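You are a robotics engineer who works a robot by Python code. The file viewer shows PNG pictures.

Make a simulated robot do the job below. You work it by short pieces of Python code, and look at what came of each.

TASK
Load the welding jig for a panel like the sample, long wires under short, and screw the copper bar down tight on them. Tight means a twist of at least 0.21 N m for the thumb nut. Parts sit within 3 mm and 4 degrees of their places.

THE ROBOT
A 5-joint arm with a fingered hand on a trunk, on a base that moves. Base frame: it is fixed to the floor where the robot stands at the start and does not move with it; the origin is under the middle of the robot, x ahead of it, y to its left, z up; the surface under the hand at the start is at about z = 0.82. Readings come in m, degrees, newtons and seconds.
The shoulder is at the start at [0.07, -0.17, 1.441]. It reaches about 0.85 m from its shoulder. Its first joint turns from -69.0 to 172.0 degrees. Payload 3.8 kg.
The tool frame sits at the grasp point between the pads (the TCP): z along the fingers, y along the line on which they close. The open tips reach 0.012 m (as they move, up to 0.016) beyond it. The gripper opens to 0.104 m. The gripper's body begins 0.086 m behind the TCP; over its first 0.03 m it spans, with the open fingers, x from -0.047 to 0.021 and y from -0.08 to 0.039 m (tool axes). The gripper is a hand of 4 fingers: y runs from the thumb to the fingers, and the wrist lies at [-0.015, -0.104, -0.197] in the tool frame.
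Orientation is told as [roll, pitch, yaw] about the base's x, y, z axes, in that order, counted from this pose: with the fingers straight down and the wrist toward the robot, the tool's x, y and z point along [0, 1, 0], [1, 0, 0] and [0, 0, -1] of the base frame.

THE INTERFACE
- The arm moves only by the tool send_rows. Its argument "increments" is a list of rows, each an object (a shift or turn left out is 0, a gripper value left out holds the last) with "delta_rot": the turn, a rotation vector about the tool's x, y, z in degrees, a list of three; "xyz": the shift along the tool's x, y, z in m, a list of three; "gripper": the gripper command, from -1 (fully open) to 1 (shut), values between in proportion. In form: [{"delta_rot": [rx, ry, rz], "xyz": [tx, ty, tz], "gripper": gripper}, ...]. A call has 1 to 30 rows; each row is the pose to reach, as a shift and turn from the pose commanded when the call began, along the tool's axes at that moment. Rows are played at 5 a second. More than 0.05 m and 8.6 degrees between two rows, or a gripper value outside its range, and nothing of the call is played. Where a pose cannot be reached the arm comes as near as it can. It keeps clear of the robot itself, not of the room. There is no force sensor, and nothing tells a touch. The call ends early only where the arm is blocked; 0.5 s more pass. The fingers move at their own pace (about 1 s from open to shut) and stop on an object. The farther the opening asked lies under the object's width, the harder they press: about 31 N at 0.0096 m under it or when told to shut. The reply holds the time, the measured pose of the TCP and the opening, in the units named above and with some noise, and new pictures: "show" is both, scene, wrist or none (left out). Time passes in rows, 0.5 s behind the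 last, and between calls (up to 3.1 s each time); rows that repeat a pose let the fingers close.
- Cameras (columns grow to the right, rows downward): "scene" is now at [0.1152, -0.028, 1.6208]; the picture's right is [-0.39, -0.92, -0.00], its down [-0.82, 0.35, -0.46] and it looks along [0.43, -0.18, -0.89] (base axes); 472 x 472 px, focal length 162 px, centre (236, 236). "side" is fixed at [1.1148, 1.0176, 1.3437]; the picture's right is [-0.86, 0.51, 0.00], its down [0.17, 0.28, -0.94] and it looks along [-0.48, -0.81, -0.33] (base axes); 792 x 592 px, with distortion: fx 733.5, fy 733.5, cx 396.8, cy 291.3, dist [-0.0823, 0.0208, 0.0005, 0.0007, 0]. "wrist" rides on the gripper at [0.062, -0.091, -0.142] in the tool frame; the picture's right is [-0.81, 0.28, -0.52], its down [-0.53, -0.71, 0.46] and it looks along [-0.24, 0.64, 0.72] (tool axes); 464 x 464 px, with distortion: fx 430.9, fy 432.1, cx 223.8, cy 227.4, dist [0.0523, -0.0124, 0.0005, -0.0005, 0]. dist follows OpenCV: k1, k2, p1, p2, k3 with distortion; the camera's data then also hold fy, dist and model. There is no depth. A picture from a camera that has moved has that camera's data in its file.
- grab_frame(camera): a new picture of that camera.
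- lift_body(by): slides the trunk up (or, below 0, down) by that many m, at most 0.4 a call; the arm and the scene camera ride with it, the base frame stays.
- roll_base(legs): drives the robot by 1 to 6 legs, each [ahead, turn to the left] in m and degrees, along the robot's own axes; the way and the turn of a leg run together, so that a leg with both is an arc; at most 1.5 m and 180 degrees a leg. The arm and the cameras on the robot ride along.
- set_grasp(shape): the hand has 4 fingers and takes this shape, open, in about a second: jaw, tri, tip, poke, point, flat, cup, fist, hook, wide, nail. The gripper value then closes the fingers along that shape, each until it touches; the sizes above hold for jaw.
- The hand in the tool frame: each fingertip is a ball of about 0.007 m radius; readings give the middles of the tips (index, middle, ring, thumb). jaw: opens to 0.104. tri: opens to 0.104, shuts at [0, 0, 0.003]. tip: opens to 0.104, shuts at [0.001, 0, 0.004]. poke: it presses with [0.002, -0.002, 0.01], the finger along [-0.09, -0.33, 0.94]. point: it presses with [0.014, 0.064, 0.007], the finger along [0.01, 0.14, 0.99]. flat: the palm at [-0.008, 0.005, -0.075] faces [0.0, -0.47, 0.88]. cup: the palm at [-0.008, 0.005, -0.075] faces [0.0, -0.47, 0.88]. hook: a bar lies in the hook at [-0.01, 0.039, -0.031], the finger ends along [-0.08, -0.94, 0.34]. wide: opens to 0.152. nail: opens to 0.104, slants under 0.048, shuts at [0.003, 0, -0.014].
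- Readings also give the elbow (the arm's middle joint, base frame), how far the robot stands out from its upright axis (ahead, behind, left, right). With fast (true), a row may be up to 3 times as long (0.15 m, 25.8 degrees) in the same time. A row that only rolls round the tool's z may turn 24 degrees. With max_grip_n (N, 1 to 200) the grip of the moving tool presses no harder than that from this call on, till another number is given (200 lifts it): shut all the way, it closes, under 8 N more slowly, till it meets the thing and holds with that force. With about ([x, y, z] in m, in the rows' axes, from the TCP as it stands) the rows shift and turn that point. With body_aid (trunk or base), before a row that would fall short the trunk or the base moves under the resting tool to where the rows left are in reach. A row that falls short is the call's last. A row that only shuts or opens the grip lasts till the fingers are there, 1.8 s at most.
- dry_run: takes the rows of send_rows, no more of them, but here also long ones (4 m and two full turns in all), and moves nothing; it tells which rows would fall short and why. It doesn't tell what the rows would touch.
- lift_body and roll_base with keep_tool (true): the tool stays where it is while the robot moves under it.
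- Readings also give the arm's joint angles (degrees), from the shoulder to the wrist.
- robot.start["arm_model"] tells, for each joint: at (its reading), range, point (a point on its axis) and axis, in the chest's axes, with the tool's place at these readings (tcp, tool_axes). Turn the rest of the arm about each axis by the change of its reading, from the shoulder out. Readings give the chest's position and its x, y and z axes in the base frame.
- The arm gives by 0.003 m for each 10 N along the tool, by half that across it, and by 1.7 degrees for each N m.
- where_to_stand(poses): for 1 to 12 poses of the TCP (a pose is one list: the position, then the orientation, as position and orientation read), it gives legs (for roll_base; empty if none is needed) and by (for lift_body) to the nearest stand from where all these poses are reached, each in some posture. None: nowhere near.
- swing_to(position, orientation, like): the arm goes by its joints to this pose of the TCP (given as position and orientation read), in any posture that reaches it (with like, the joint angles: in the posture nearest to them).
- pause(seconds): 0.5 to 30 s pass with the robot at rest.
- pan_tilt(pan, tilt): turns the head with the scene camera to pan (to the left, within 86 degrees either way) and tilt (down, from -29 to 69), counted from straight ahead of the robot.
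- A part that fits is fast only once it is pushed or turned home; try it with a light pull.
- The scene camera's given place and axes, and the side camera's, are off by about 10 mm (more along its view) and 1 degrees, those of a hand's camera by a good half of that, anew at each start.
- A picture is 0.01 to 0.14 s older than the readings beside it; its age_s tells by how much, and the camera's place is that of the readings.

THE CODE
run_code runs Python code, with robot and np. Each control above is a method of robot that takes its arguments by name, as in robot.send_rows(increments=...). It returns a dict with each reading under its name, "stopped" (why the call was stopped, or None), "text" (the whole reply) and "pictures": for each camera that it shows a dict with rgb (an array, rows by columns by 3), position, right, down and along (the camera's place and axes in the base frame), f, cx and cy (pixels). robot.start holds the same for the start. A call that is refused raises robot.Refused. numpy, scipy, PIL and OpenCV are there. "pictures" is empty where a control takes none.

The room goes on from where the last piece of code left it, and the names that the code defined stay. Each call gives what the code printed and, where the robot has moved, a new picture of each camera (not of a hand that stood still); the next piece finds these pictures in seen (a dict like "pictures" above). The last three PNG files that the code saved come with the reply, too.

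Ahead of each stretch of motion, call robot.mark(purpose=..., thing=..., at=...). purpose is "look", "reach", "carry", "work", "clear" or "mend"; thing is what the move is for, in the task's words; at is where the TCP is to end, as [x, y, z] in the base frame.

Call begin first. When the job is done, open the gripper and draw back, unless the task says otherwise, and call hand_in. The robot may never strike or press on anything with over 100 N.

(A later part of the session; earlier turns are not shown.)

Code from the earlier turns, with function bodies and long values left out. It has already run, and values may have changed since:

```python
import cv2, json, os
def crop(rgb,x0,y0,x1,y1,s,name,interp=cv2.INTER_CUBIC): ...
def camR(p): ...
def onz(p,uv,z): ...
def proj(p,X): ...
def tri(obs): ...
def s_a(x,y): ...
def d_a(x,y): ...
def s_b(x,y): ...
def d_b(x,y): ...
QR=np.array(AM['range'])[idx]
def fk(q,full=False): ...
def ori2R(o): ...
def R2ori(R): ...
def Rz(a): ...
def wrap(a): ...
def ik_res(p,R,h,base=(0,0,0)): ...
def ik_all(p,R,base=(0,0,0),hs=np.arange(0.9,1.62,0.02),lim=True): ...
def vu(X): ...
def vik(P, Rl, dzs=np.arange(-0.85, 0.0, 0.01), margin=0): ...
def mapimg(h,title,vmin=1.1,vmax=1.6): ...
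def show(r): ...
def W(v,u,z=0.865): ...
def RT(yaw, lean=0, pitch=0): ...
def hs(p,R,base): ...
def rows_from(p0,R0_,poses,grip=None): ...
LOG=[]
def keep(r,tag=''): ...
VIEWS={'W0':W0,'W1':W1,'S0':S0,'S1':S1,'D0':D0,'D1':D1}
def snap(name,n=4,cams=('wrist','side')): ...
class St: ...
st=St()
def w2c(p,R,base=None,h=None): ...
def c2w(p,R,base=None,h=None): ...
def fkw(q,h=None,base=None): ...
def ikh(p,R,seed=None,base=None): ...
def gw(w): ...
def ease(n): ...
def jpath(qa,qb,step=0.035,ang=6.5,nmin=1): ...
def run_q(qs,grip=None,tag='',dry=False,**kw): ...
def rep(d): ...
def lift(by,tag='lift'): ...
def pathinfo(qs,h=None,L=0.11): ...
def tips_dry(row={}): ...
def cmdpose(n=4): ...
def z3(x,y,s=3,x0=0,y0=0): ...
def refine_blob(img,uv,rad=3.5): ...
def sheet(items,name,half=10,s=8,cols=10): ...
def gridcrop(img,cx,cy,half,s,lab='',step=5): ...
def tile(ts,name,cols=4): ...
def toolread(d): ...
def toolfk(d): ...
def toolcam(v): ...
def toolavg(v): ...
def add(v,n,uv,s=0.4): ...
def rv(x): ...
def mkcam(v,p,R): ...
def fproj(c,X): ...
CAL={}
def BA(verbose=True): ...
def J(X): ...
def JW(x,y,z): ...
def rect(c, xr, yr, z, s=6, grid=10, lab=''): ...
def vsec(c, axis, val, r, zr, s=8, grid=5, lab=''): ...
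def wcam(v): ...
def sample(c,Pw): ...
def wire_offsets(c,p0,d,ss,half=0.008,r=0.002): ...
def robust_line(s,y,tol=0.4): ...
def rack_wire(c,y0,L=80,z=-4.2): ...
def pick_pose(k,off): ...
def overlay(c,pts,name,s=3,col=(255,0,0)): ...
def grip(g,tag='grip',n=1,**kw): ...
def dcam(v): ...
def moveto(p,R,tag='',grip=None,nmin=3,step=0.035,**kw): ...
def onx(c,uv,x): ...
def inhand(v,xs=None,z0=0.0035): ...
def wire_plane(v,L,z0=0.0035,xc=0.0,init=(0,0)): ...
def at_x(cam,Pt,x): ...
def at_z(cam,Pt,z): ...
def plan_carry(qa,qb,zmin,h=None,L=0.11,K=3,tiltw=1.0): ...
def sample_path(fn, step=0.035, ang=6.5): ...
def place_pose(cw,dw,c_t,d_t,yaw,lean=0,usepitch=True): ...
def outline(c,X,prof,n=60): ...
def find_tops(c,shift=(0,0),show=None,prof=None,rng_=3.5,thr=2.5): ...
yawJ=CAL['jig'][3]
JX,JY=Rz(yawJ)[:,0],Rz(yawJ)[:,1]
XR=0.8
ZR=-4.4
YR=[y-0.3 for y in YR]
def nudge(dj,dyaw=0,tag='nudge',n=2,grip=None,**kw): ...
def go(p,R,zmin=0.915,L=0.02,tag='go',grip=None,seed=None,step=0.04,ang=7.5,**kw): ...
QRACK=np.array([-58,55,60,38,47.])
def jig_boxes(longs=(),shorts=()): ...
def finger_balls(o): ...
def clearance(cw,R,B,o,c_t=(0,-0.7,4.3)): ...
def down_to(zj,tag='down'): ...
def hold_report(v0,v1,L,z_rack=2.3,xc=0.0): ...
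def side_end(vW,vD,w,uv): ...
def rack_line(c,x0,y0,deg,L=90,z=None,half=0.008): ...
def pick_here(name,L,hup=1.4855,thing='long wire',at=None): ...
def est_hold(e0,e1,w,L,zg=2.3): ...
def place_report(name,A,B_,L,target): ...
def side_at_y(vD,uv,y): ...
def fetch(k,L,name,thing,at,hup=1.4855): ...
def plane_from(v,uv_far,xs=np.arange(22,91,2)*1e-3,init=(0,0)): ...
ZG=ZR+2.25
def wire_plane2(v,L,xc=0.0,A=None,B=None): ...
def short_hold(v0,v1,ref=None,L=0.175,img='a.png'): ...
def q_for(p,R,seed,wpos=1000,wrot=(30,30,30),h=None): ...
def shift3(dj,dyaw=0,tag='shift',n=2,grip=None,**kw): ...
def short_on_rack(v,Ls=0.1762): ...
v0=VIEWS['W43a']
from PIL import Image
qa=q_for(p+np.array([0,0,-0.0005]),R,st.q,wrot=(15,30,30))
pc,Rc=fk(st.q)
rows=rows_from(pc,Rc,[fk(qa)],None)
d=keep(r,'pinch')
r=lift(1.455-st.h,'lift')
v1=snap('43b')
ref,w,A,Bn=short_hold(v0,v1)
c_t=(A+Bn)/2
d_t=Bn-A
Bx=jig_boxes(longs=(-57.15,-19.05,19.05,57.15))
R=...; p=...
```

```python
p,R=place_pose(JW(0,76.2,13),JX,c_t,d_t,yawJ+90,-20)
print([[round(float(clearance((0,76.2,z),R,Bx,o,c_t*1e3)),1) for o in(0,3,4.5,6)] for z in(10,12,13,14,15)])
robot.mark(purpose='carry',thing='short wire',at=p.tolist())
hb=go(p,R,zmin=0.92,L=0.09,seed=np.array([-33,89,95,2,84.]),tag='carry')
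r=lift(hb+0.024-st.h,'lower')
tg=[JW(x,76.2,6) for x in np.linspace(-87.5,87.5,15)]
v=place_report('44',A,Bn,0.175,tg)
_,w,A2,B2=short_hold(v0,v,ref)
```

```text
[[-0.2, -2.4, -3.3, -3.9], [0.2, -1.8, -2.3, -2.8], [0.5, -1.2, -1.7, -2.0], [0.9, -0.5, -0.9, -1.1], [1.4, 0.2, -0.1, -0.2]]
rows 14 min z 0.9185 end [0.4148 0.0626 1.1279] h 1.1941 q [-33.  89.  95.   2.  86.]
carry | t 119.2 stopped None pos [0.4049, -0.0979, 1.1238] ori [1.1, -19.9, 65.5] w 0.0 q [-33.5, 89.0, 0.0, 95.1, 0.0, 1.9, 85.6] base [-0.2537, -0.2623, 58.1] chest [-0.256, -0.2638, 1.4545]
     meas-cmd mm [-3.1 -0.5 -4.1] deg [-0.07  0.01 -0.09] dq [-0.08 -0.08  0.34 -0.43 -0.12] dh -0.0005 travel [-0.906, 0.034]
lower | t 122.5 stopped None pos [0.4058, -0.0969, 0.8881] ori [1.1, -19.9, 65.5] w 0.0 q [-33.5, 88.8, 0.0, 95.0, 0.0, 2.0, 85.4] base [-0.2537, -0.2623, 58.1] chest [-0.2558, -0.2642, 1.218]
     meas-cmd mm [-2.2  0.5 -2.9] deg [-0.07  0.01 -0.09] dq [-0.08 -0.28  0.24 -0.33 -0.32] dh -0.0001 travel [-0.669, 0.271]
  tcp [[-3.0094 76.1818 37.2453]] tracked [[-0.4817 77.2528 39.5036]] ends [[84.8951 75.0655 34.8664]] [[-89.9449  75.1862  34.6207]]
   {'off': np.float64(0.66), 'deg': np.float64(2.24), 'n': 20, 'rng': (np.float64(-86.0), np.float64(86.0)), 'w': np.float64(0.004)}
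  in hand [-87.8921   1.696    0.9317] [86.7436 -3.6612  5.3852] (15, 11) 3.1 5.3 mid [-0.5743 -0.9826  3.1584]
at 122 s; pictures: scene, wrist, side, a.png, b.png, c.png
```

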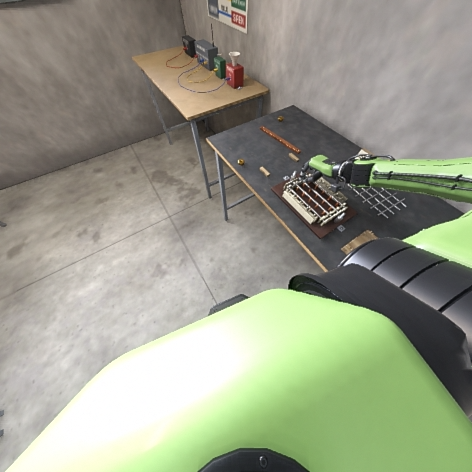

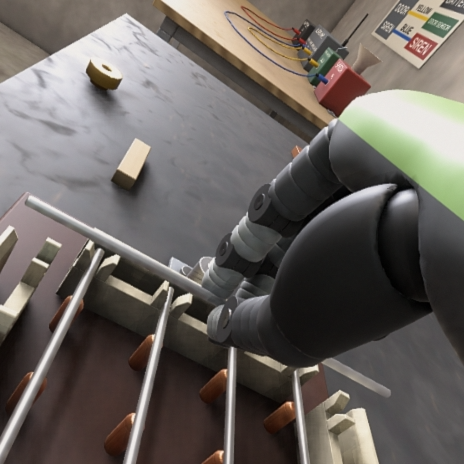

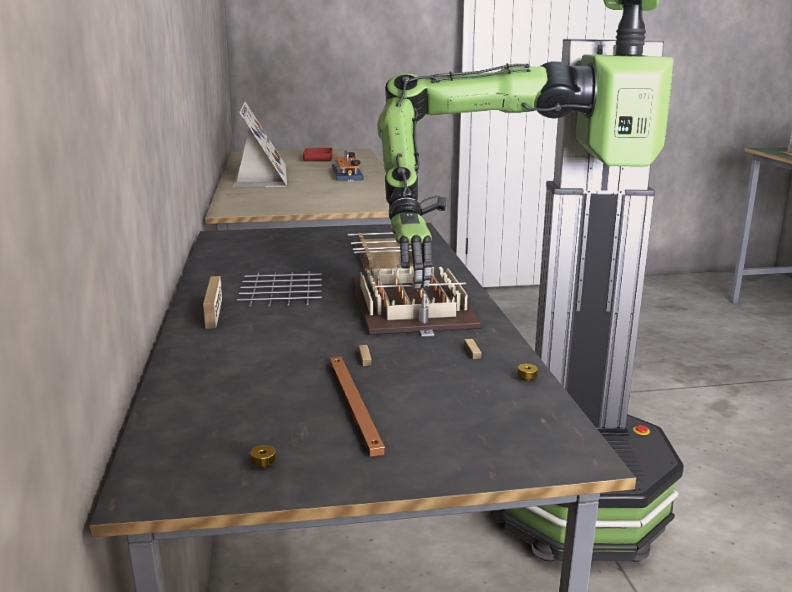

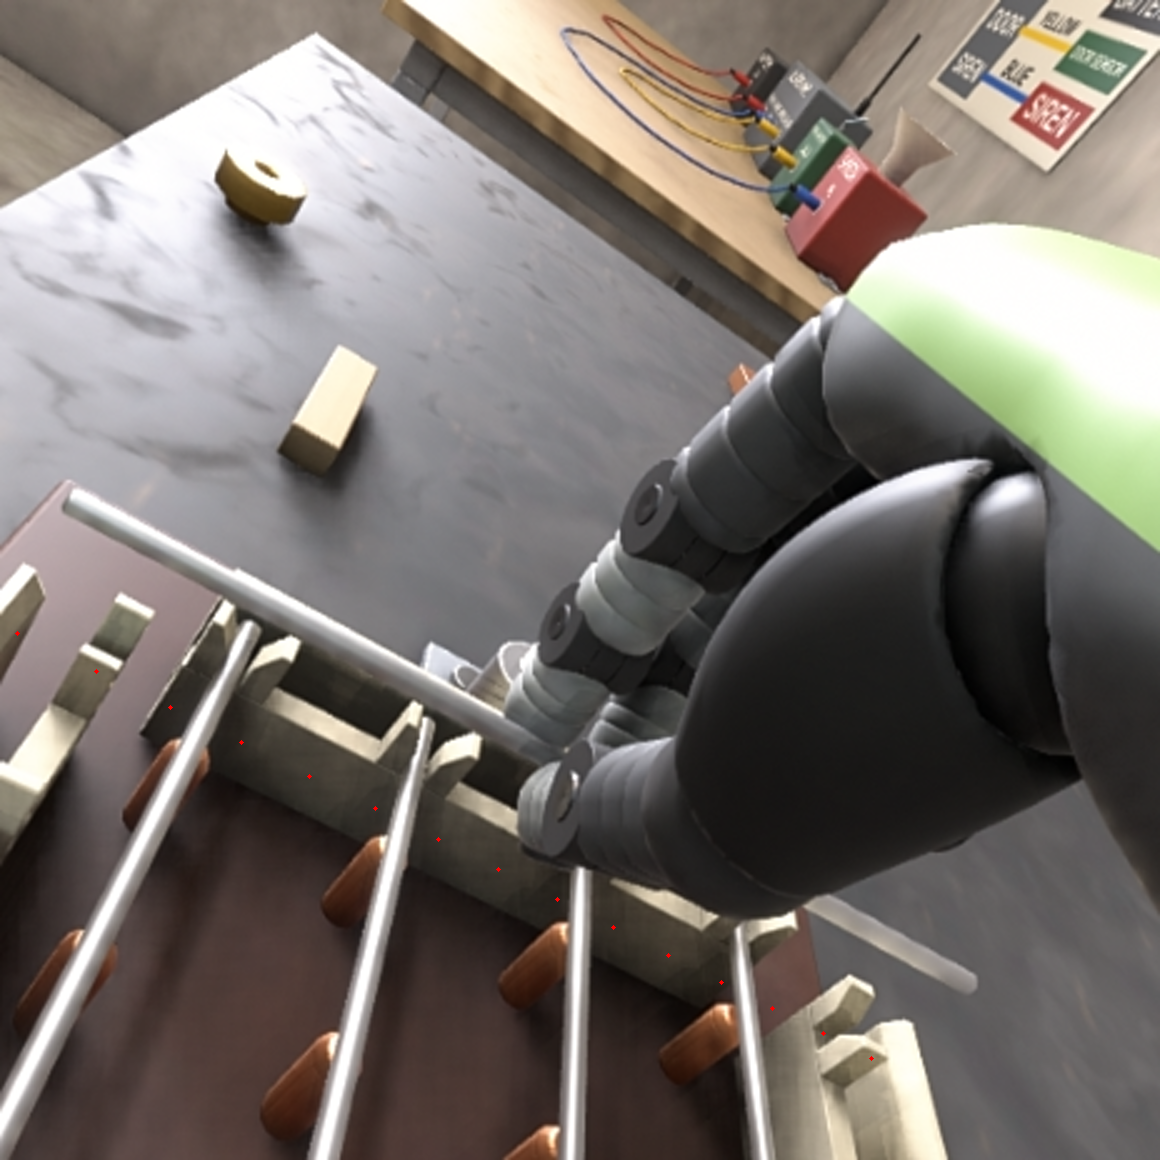

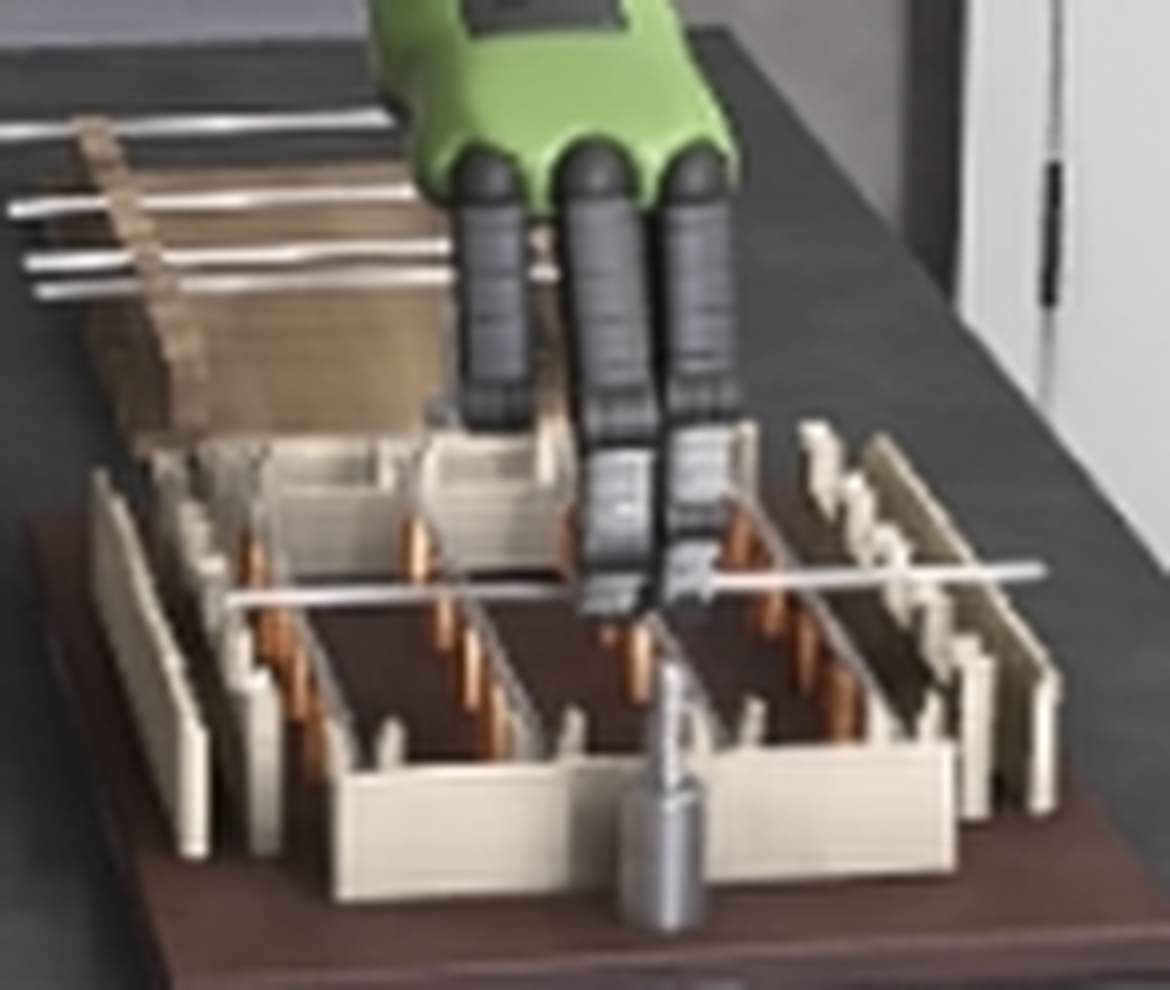

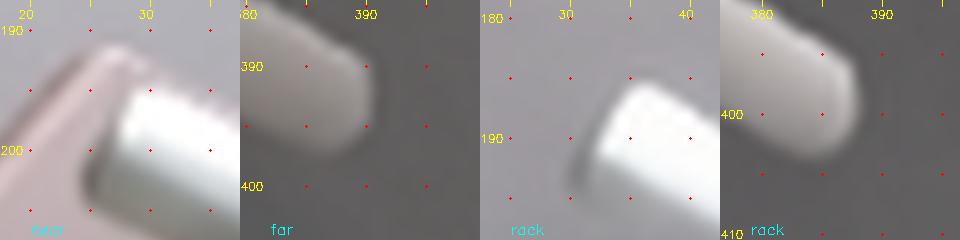

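```python
def longs_seen(v):
    c=wcam(v); out=[]
    for x in(-57.15,-19.05,19.05,57.15):
        o=[k for k in wire_offsets(c,JW(x,0,2),JY,np.arange(-90,91,4)*1e-3,half=0.006) if k[2]>1.5]
        if len(o)>4:
            s=np.array([k[0] for k in o])*1e3; y=np.array([k[1] for k in o])*1e3; co,m=robust_line(s,y,0.3)
            n=np.cross(JY,JW(x,0,2)-c['position']); n/=np.linalg.norm(n)
            out.append((x,round(float(np.median(y[m])),2),int(m.sum()),np.round(Rz(yawJ).T@n,2).tolist()))
    return out
print(longs_seen(v))
outline(wcam(v),'a.png') if False else None
```

```text
[(-57.15, -1.05, 16, [-1.0, 0.0, -0.09]), (-19.05, -1.05, 15, [-0.94, 0.0, -0.35]), (19.05, -1.3, 12, [-0.84, 0.0, -0.54]), (57.15, -1.85, 11, [-0.73, 0.0, -0.68])]
at 122 s; pictures: none, as the robot has not moved
```

```python
vD=VIEWS['D44']
tile([gridcrop(vD['rgb'],375,287,10,12,'far'),gridcrop(vD['rgb'],466,283,10,12,'near'),gridcrop(vD['rgb'],424,295,10,12,'stud')],'a.png',3)
d=dcam(vD); print(fproj(d,[JW(87.5,76.2,35),JW(-87.5,76.2,35),JW(0,130.6,34.3)]))
overlay(wcam(v),[JW(sx*x,76.2+dy,z) for sx in(1,-1) for x in(73.3,79.3) for dy,z in((-7.7,4),(7.7,4),(-7.7,16),(7.7,16),(-5,16),(5,16))],'b.png',s=3)
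```

```text
[[372.6484 285.734 ]
 [463.5344 281.8006]
 [423.8893 293.5866]]
at 122 s; pictures: a.png, b.png
```

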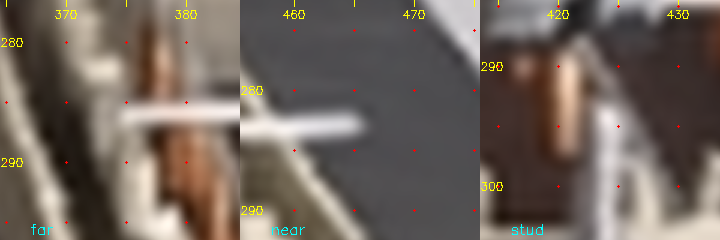

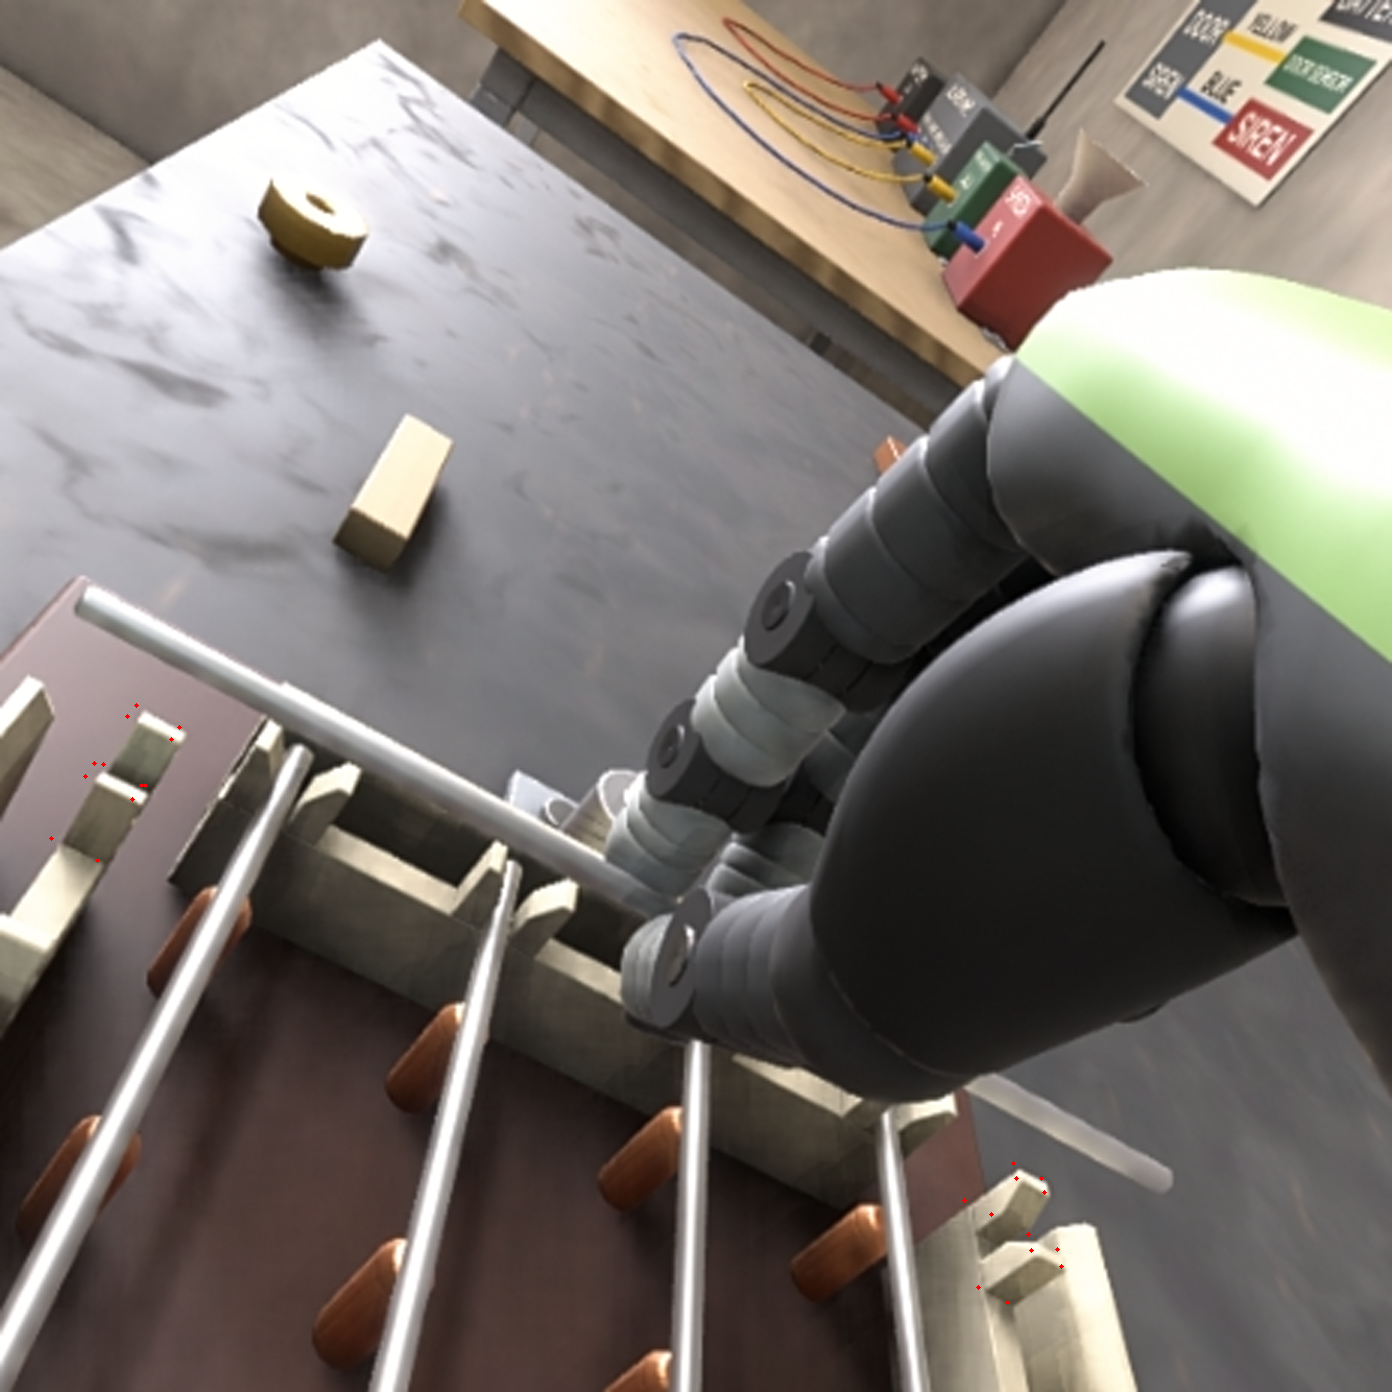

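```python
shift3((3.5,0.2,0),tag='nudge')
r=lift(-0.0195,'lower')
v=snap('45'); print(J(toolavg(v)[0]),longs_seen(v),inhand(v))
vD=VIEWS['D45']; print(fproj(dcam(vD),[JW(87.5,76.2,14),JW(-87.5,76.2,14)]))
crop(vD['rgb'],350,250,480,330,9,'b.png',cv2.INTER_LANCZOS4)
overlay(wcam(v),tg,'a.png',s=2.5)
```

```text
shift: tilt cost [-0.76 -0.19  0.12]
nudge | t 123.2 stopped None pos [0.4091, -0.099, 0.8887] ori [0.7, -20.5, 65.6] w 0.0 q [-33.1, 88.3, 0.0, 94.5, 0.0, 2.4, 84.7] base [-0.2537, -0.2623, 58.1] chest [-0.2555, -0.2643, 1.2179]
     meas-cmd mm [-2.2 -0.5 -2.4] deg [-0.31 -0.14  0.05] dq [-0.33  0.22  0.33 -0.34 -0.08] dh -0.0002 travel [-0.669, 0.271]
lower | t 124.1 stopped None pos [0.4095, -0.0981, 0.8704] ori [0.7, -20.5, 65.6] w 0.0 q [-33.1, 88.6, 0.0, 94.4, 0.0, 2.5, 85.0] base [-0.2537, -0.2623, 58.1] chest [-0.256, -0.263, 1.1955]
     meas-cmd mm [-1.8  0.4 -1.2] deg [-0.31 -0.14  0.05] dq [-0.33  0.52  0.23 -0.24  0.22] dh -0.0031 travel [-0.65, 0.29]
[[ 0.3753 77.103  17.8777]] [(-57.15, -0.75, 18, [-1.0, -0.0, -0.08]), (-19.05, -0.75, 15, [-0.93, 0.0, -0.38]), (19.05, -0.7, 9, [-0.8, 0.0, -0.59]), (57.15, -1.52, 8, [-0.68, -0.0, -0.73])] {'off': np.float64(1.17), 'deg': np.float64(1.77), 'n': 18, 'rng': (np.float64(-68.0), np.float64(86.0)), 'w': np.float64(0.00405)}
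[[372.6942 296.2695]
 [463.1343 292.1596]]
at 124 s; pictures: scene, wrist, side, b.png, a.png
```

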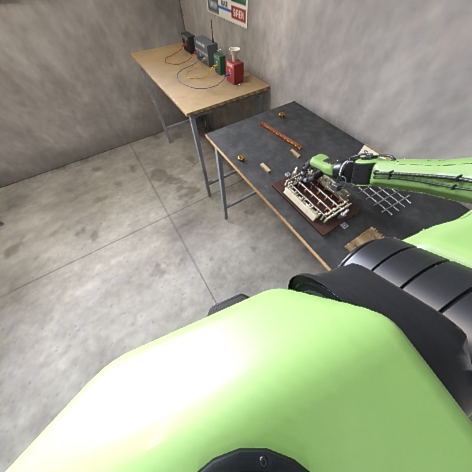

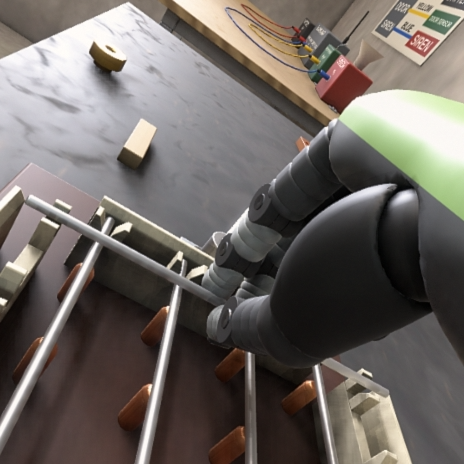

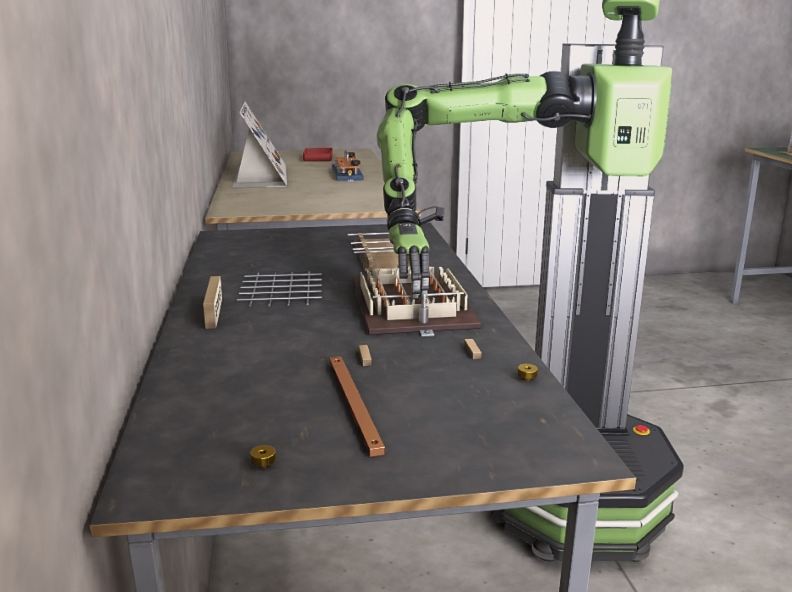

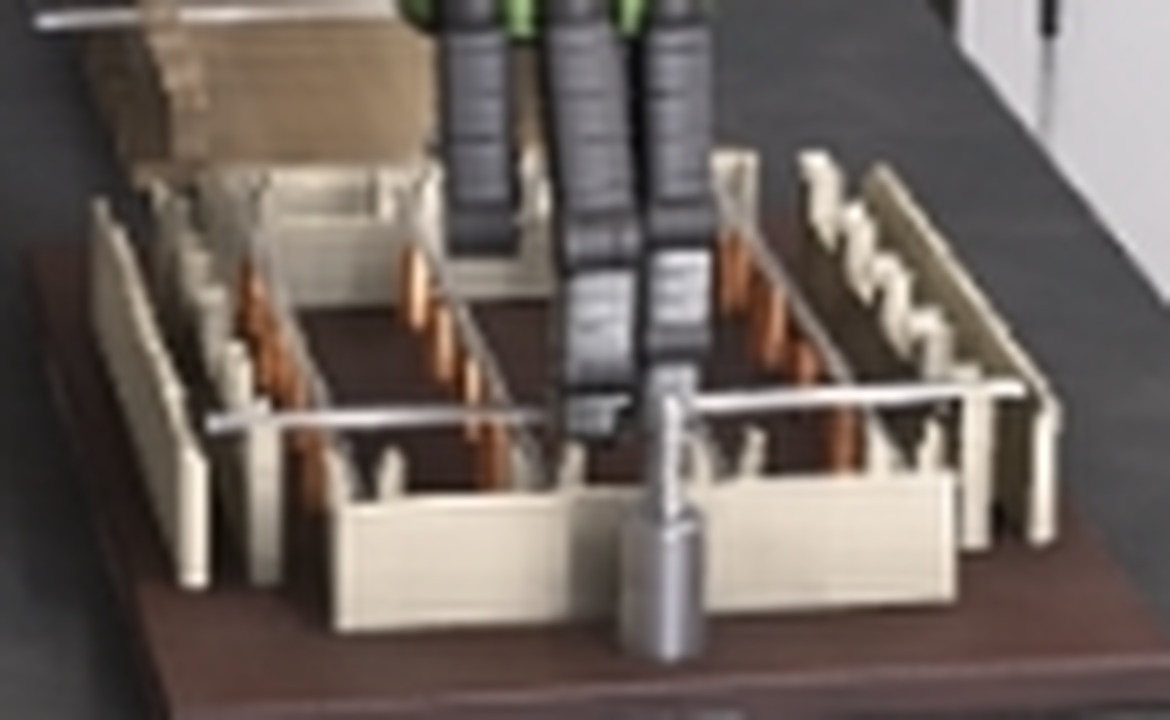

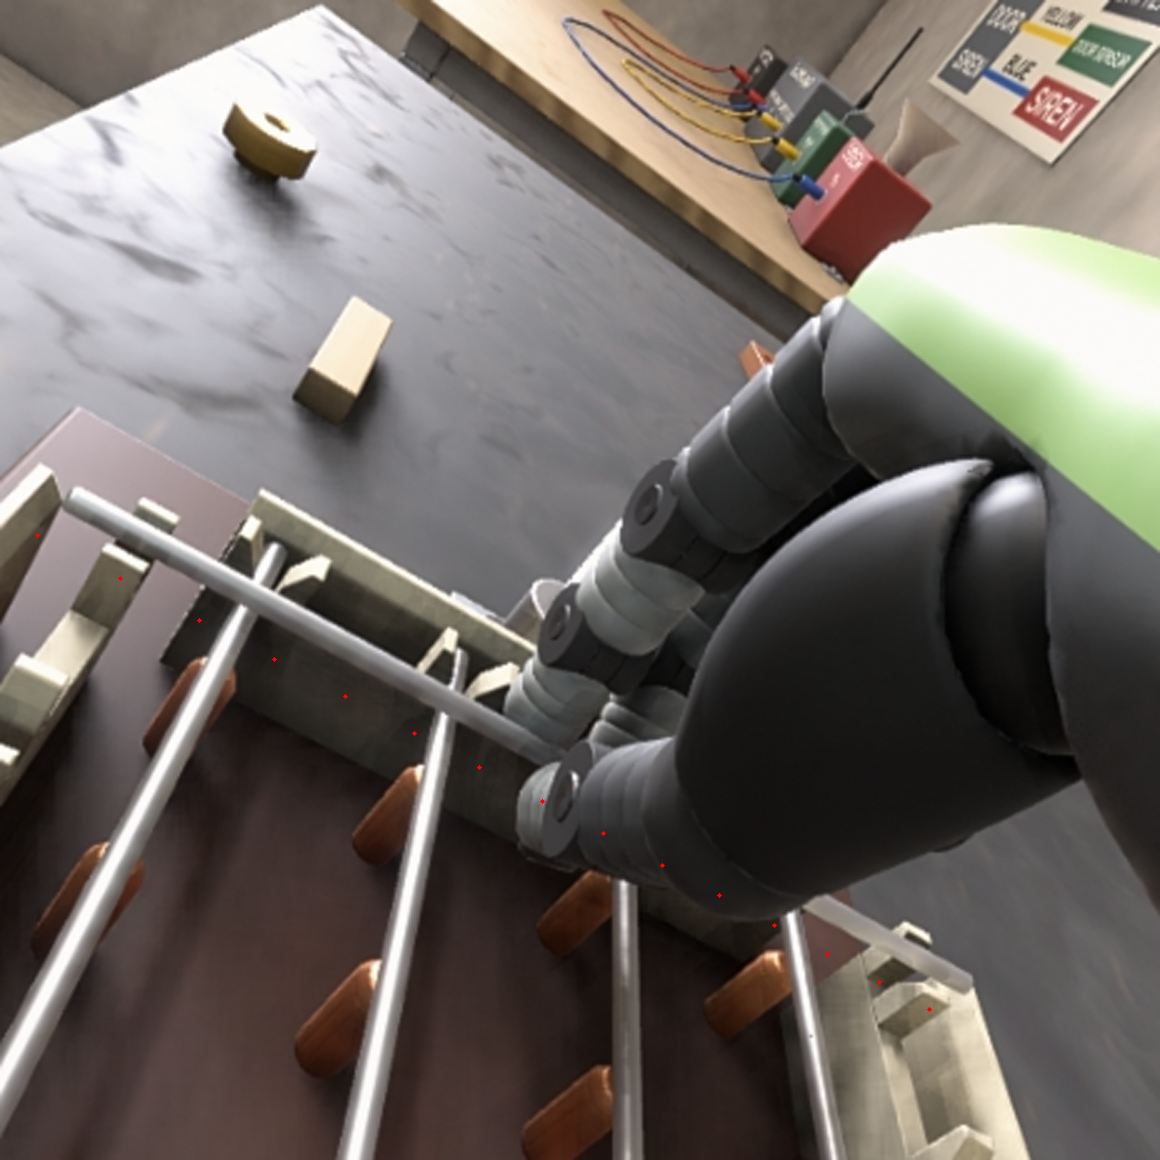

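```python
robot.mark(purpose='clear',thing='short wire',at=JW(0,76.2,200).tolist())
grip(gw(0.009),'release')
v=snap('46'); overlay(wcam(v),tg,'a.png',s=2.5); crop(VIEWS['D46']['rgb'],350,250,480,330,9,'b.png',cv2.INTER_LANCZOS4)
for k in(3,4,6,9): print(k,ikh(JW(XR,YR[k-1]+0.4,ZG),RT(yawJ+90-0.2),QRACK))
```

```text
release | t 125.4 stopped None pos [0.4095, -0.0985, 0.87] ori [0.7, -20.5, 65.6] w 0.009 q [-33.1, 88.6, 0.0, 94.4, 0.0, 2.5, 85.0] base [-0.2537, -0.2623, 58.1] chest [-0.2559, -0.2631, 1.1955]
     meas-cmd mm [-1.8  0.  -1.6] deg [-0.31 -0.14  0.05] dq [-0.33  0.52  0.23 -0.24  0.22] dh -0.0031 travel [-0.65, 0.29]
     tips [0.0084, 0.0141, 0.0037] [-0.0007, -0.0139, 0.0029]
3 (array([-56.9615,  60.0592,  69.0564,  27.9731,  51.7611]), np.float64(1.4118019866762443))
4 (array([-57.2715,  57.9304,  65.3129,  31.8763,  49.6157]), np.float64(1.4167857071976635))
6 (array([-57.8247,  54.3674,  57.3688,  40.1288,  46.0232]), np.float64(1.4205399464833932))
9 (array([-58.5111,  50.3528,  43.6487,  54.2684,  41.9719]), np.float64(1.4086029736886037))
at 125 s; pictures: scene, wrist, side, a.png, b.png
```

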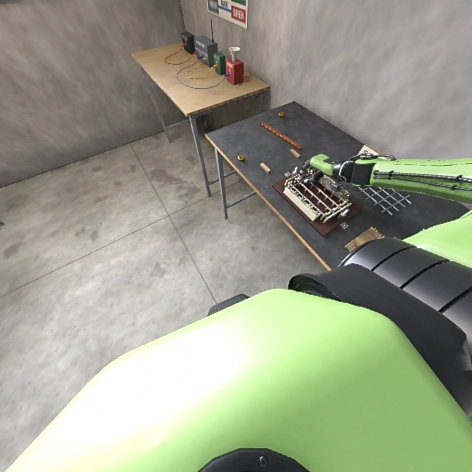

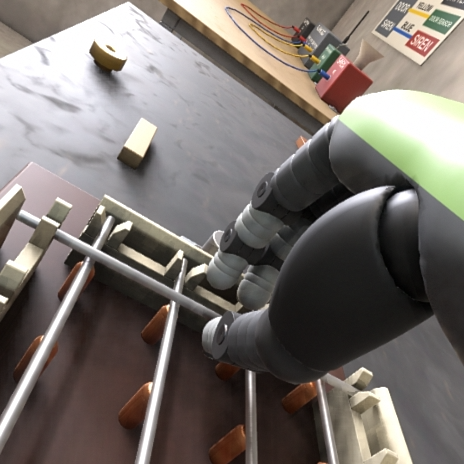

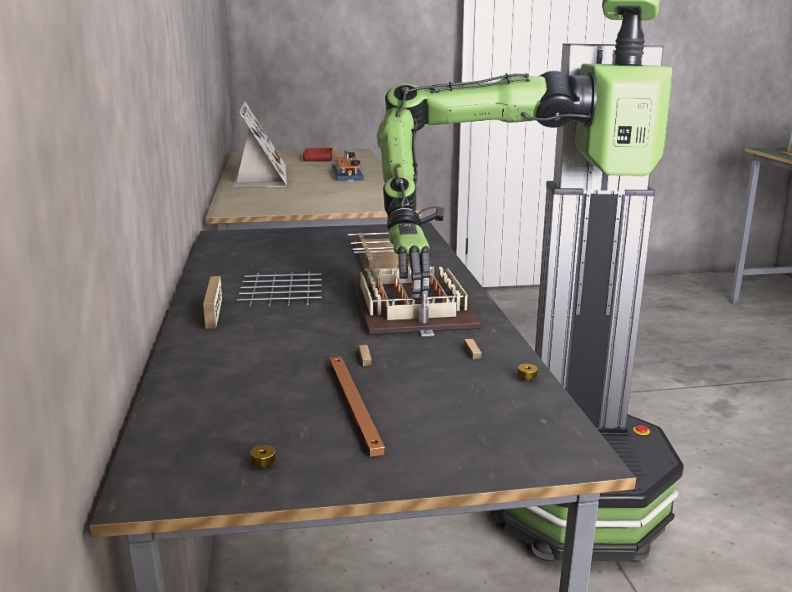

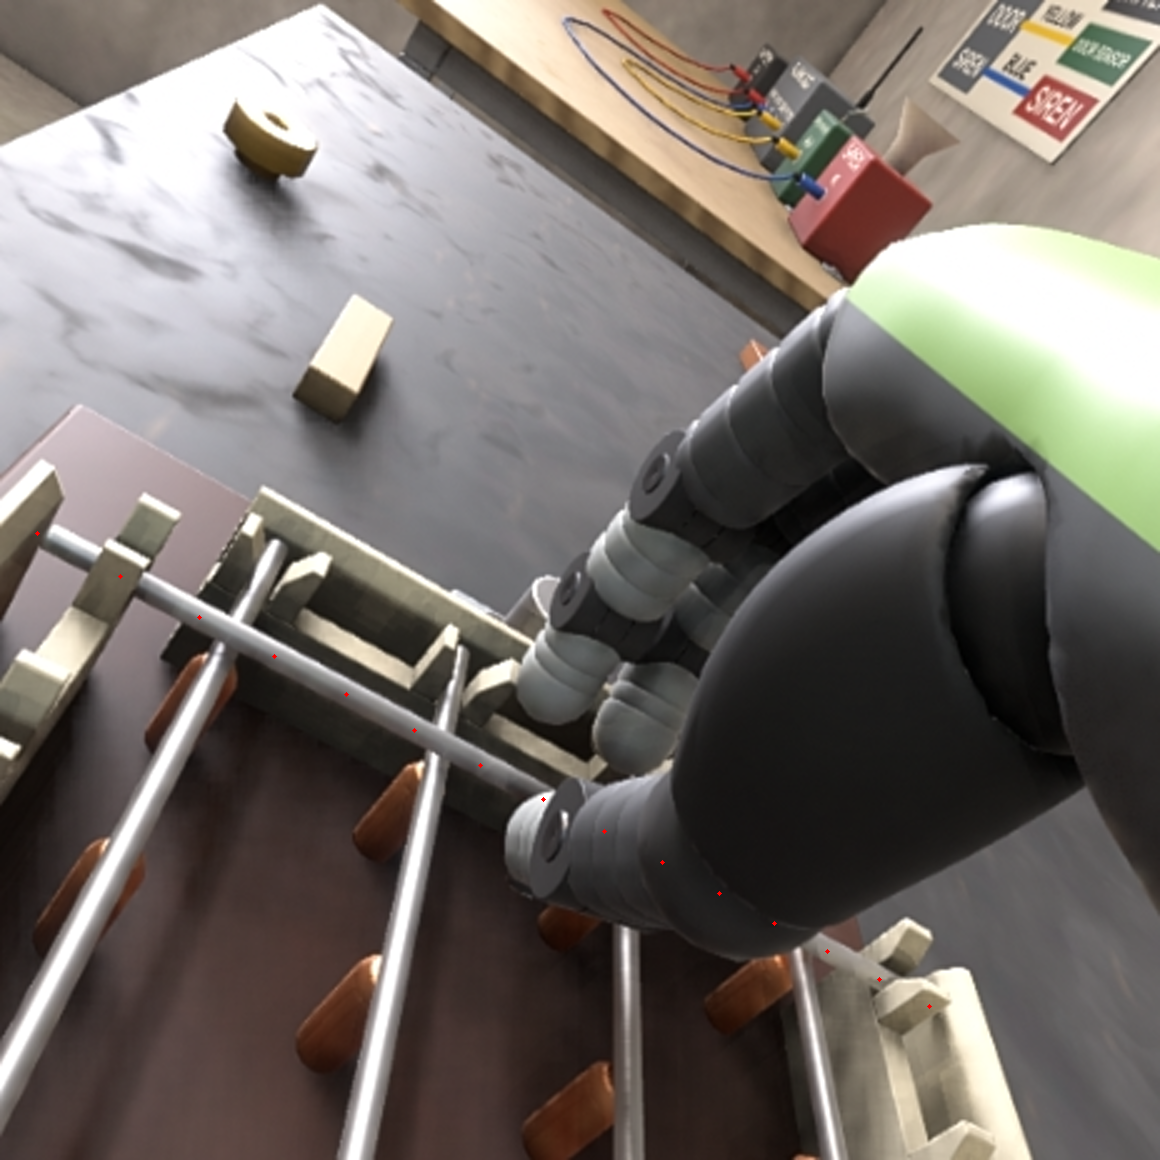

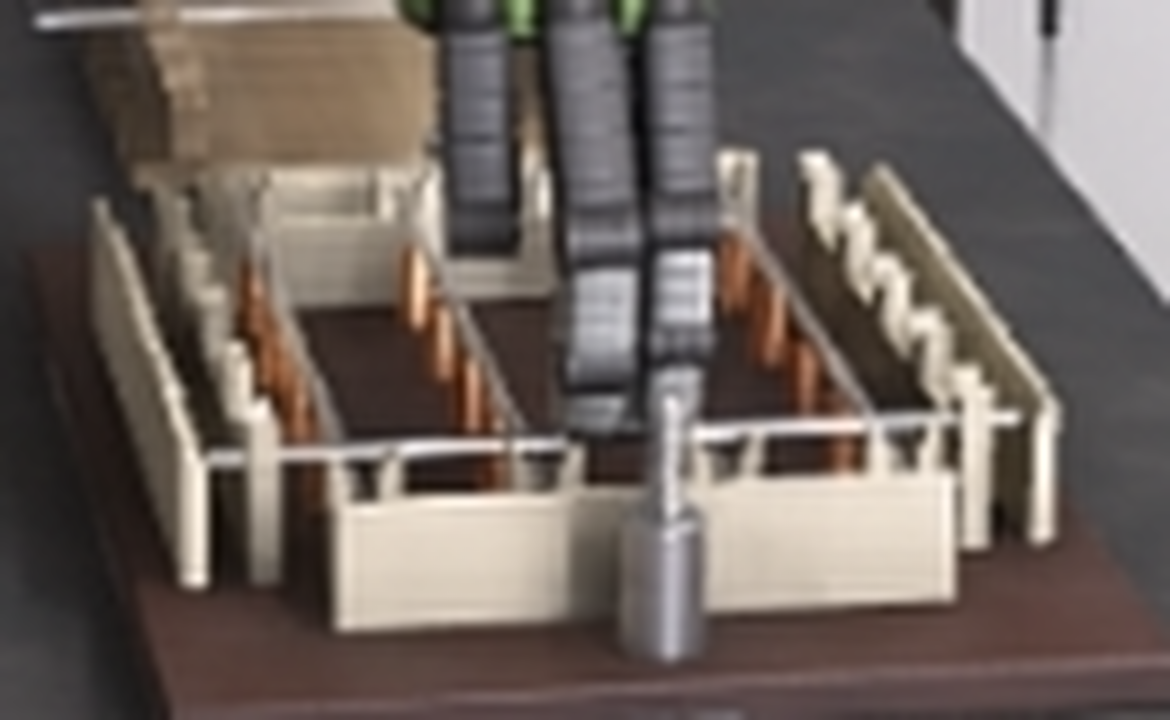

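```python
def over_rack(k,name,hup=1.45,dy=1.4):
    p=JW(XR,YR[k-1]+dy,ZG); R=RT(yawJ+90-0.2)
    lift(hup-st.h,'rise')
    robot.mark(purpose='reach',thing='short wire',at=p.tolist())
    hb=go(p,R,seed=QRACK,zmin=0.92,tag='over%d'%k,grip=gw(0.0135))
    v=snap(name+'h'); c=wcam(v); pm=J(toolavg(v)[0])[0]; rw=rack_wire(c,YR[k-1],z=ZR); print('  tcp',pm,'tracked',J(fkw(st.q)[0]),'wire',np.round(rw[:3],2),'wire-tcp',round(rw[0]-pm[1],2))
    a,b,w=short_on_rack(v) if False else (None,None,None)
    overlay(c,[JW(XR+x,YR[k-1],ZR) for x in np.linspace(-87.5,87.5,15)],'a.png',s=2)
    return v,pm,rw
vh,pm,rw=over_rack(3,'47')
```

```text
rise | t 128.8 stopped None pos [0.4102, -0.0981, 1.1192] ori [0.7, -20.4, 65.6] w 0.0066 q [-33.1, 88.3, 0.0, 94.3, 0.0, 2.6, 84.8] base [-0.2537, -0.2623, 58.1] chest [-0.2548, -0.2641, 1.4484]
     meas-cmd mm [-1.1  0.4 -3.8] deg [-0.4  -0.1   0.05] dq [-0.33  0.22  0.13 -0.14  0.02] dh -0.0016 travel [-0.901, 0.039]
rows 16 min z 0.8878 end [ 0.4195 -0.3049  0.8878] h 1.4116 q [-57.  60.  69.  28.  52.]
over3 | t 132.6 stopped None pos [0.274, -0.4389, 0.8858] ori [-0.3, -0.1, 68.3] w 0.0099 q [-56.8, 59.8, 0.0, 69.4, 0.0, 27.4, 51.2] base [-0.2537, -0.2623, 58.1] chest [-0.2552, -0.264, 1.4488]
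     meas-cmd mm [-0.8  0.9 -2. ] deg [-0.02 -0.32 -0.03] dq [ 0.15 -0.34  0.21 -0.43 -0.64] dh -0.0012 travel [-0.901, 0.039]
  tcp [  -1.282  -290.0687   33.8191] tracked [[   0.8    -290.2      36.2698]] wire [-291.34   -0.2    32.  ] wire-tcp -1.27
at 133 s; pictures: scene, wrist, side, a.png
```

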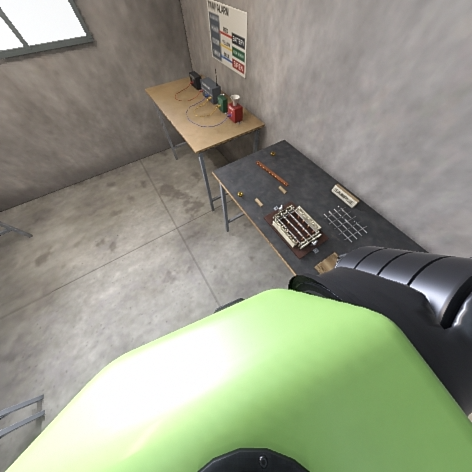

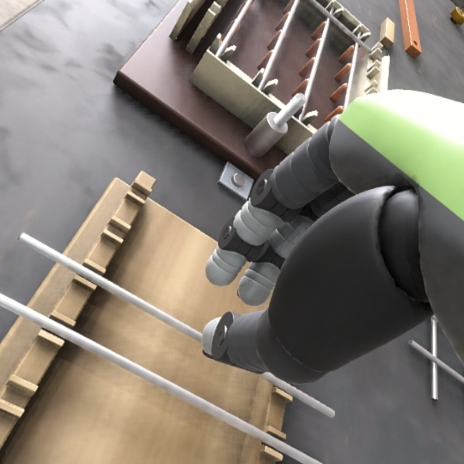

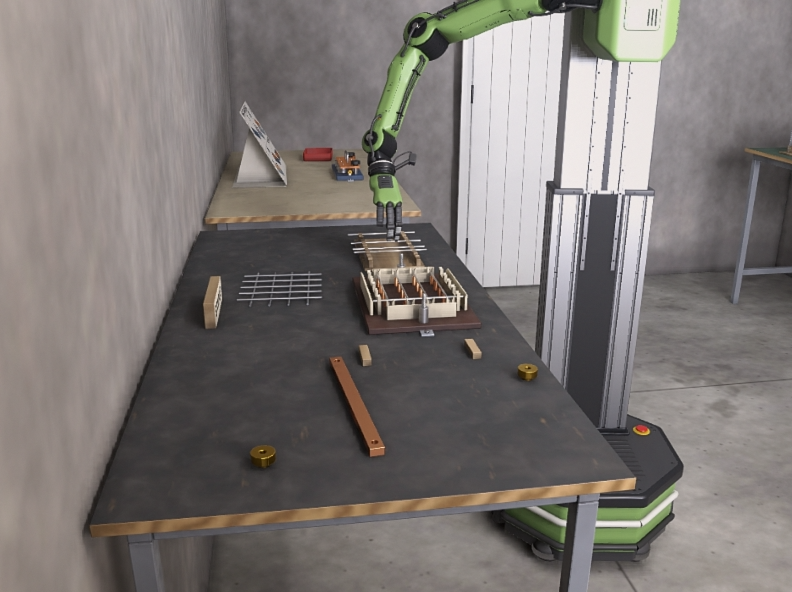

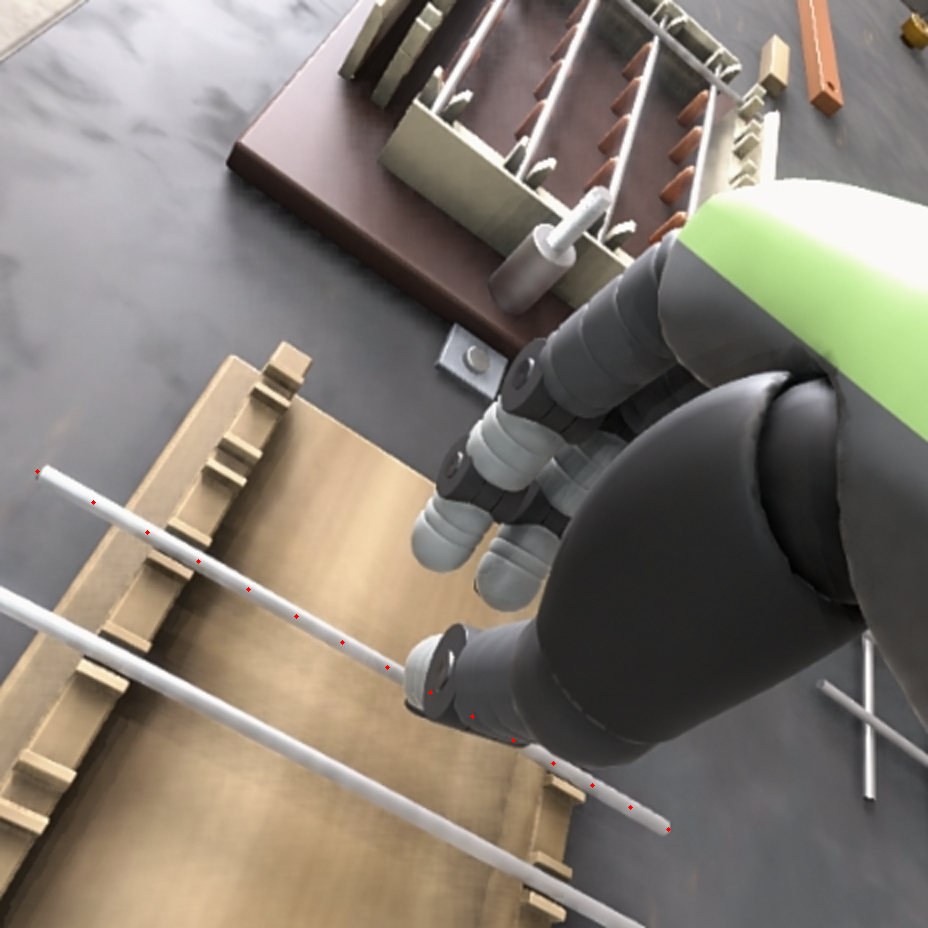

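```python
print(rack_wire(wcam(vh),YR[3],z=ZR),rw)
shift3((1.5,-0.9,0),tag='centre',n=1)
pm=J(toolavg(snap('47i'))[0])[0]; print(pm)
r=lift((-2.3-33.9)*1e-3,'down'); v0=snap('47a'); print(J(toolavg(v0)[0]),inhand(v0)); a,b,w=short_on_rack(v0); print(a*1e3,b*1e3,(a+b)*500,w['n'],w['far_s'],w['near_s'])
overlay(mkcam(v0,CAL['mp'],CAL['mR']),[[x*1e-3,0,0.0022] for x in np.linspace(-87.5,87.5,21)],'a.png',s=2)
```

```text
(np.float64(-318.17149288403266), np.float64(-0.1058071605312187), np.int64(31), np.float64(-68.00354957767031), np.float64(52.098728233262285), np.float64(0.0039000000000000003)) (np.float64(-291.3357719782236), np.float64(-0.20028681080256916), np.int64(32), np.float64(-80.02617423323629), np.float64(79.96321829170306), np.float64(0.0035))
  shift: tilt cost [-0.12 -0.07  0.04]
centre | t 133.1 stopped None pos [0.2759, -0.442, 0.8853] ori [-0.4, 0.1, 68.4] w 0.0099 q [-56.7, 59.8, 0.0, 68.8, 0.0, 27.8, 51.2] base [-0.2537, -0.2623, 58.1] chest [-0.2552, -0.2642, 1.4488]
     meas-cmd mm [ 0.1 -0.8 -2.5] deg [-0.32 -0.22  0.11] dq [ 0.1  -0.24  0.08 -0.43 -0.55] dh -0.0012 travel [-0.901, 0.039]
[   1.4073 -292.016    33.9352]
down | t 134.2 stopped None pos [0.2749, -0.4417, 0.8499] ori [-0.4, 0.0, 68.5] w 0.0099 q [-56.9, 60.0, 0.0, 68.8, 0.0, 28.1, 51.4] base [-0.2537, -0.2623, 58.1] chest [-0.2555, -0.2645, 1.4121]
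     meas-cmd mm [-0.9 -0.5 -1.7] deg [-0.23 -0.26  0.21] dq [-0.1  -0.04  0.08 -0.13 -0.35] dh -0.0017 travel [-0.865, 0.075]
[[   0.9223 -292.4349   -2.2841]] {'off': np.float64(-1.17), 'deg': np.float64(-0.36), 'n': 22, 'rng': (np.float64(-86.0), np.float64(86.0)), 'w': np.float64(0.0035)}
[-88.4762   0.8566   3.7289] [87.7197  1.4755  2.7103] [-0.3783  1.1661  3.2196] (21, 11) 4.5 7.6
at 134 s; pictures: scene, wrist, side, a.png
```

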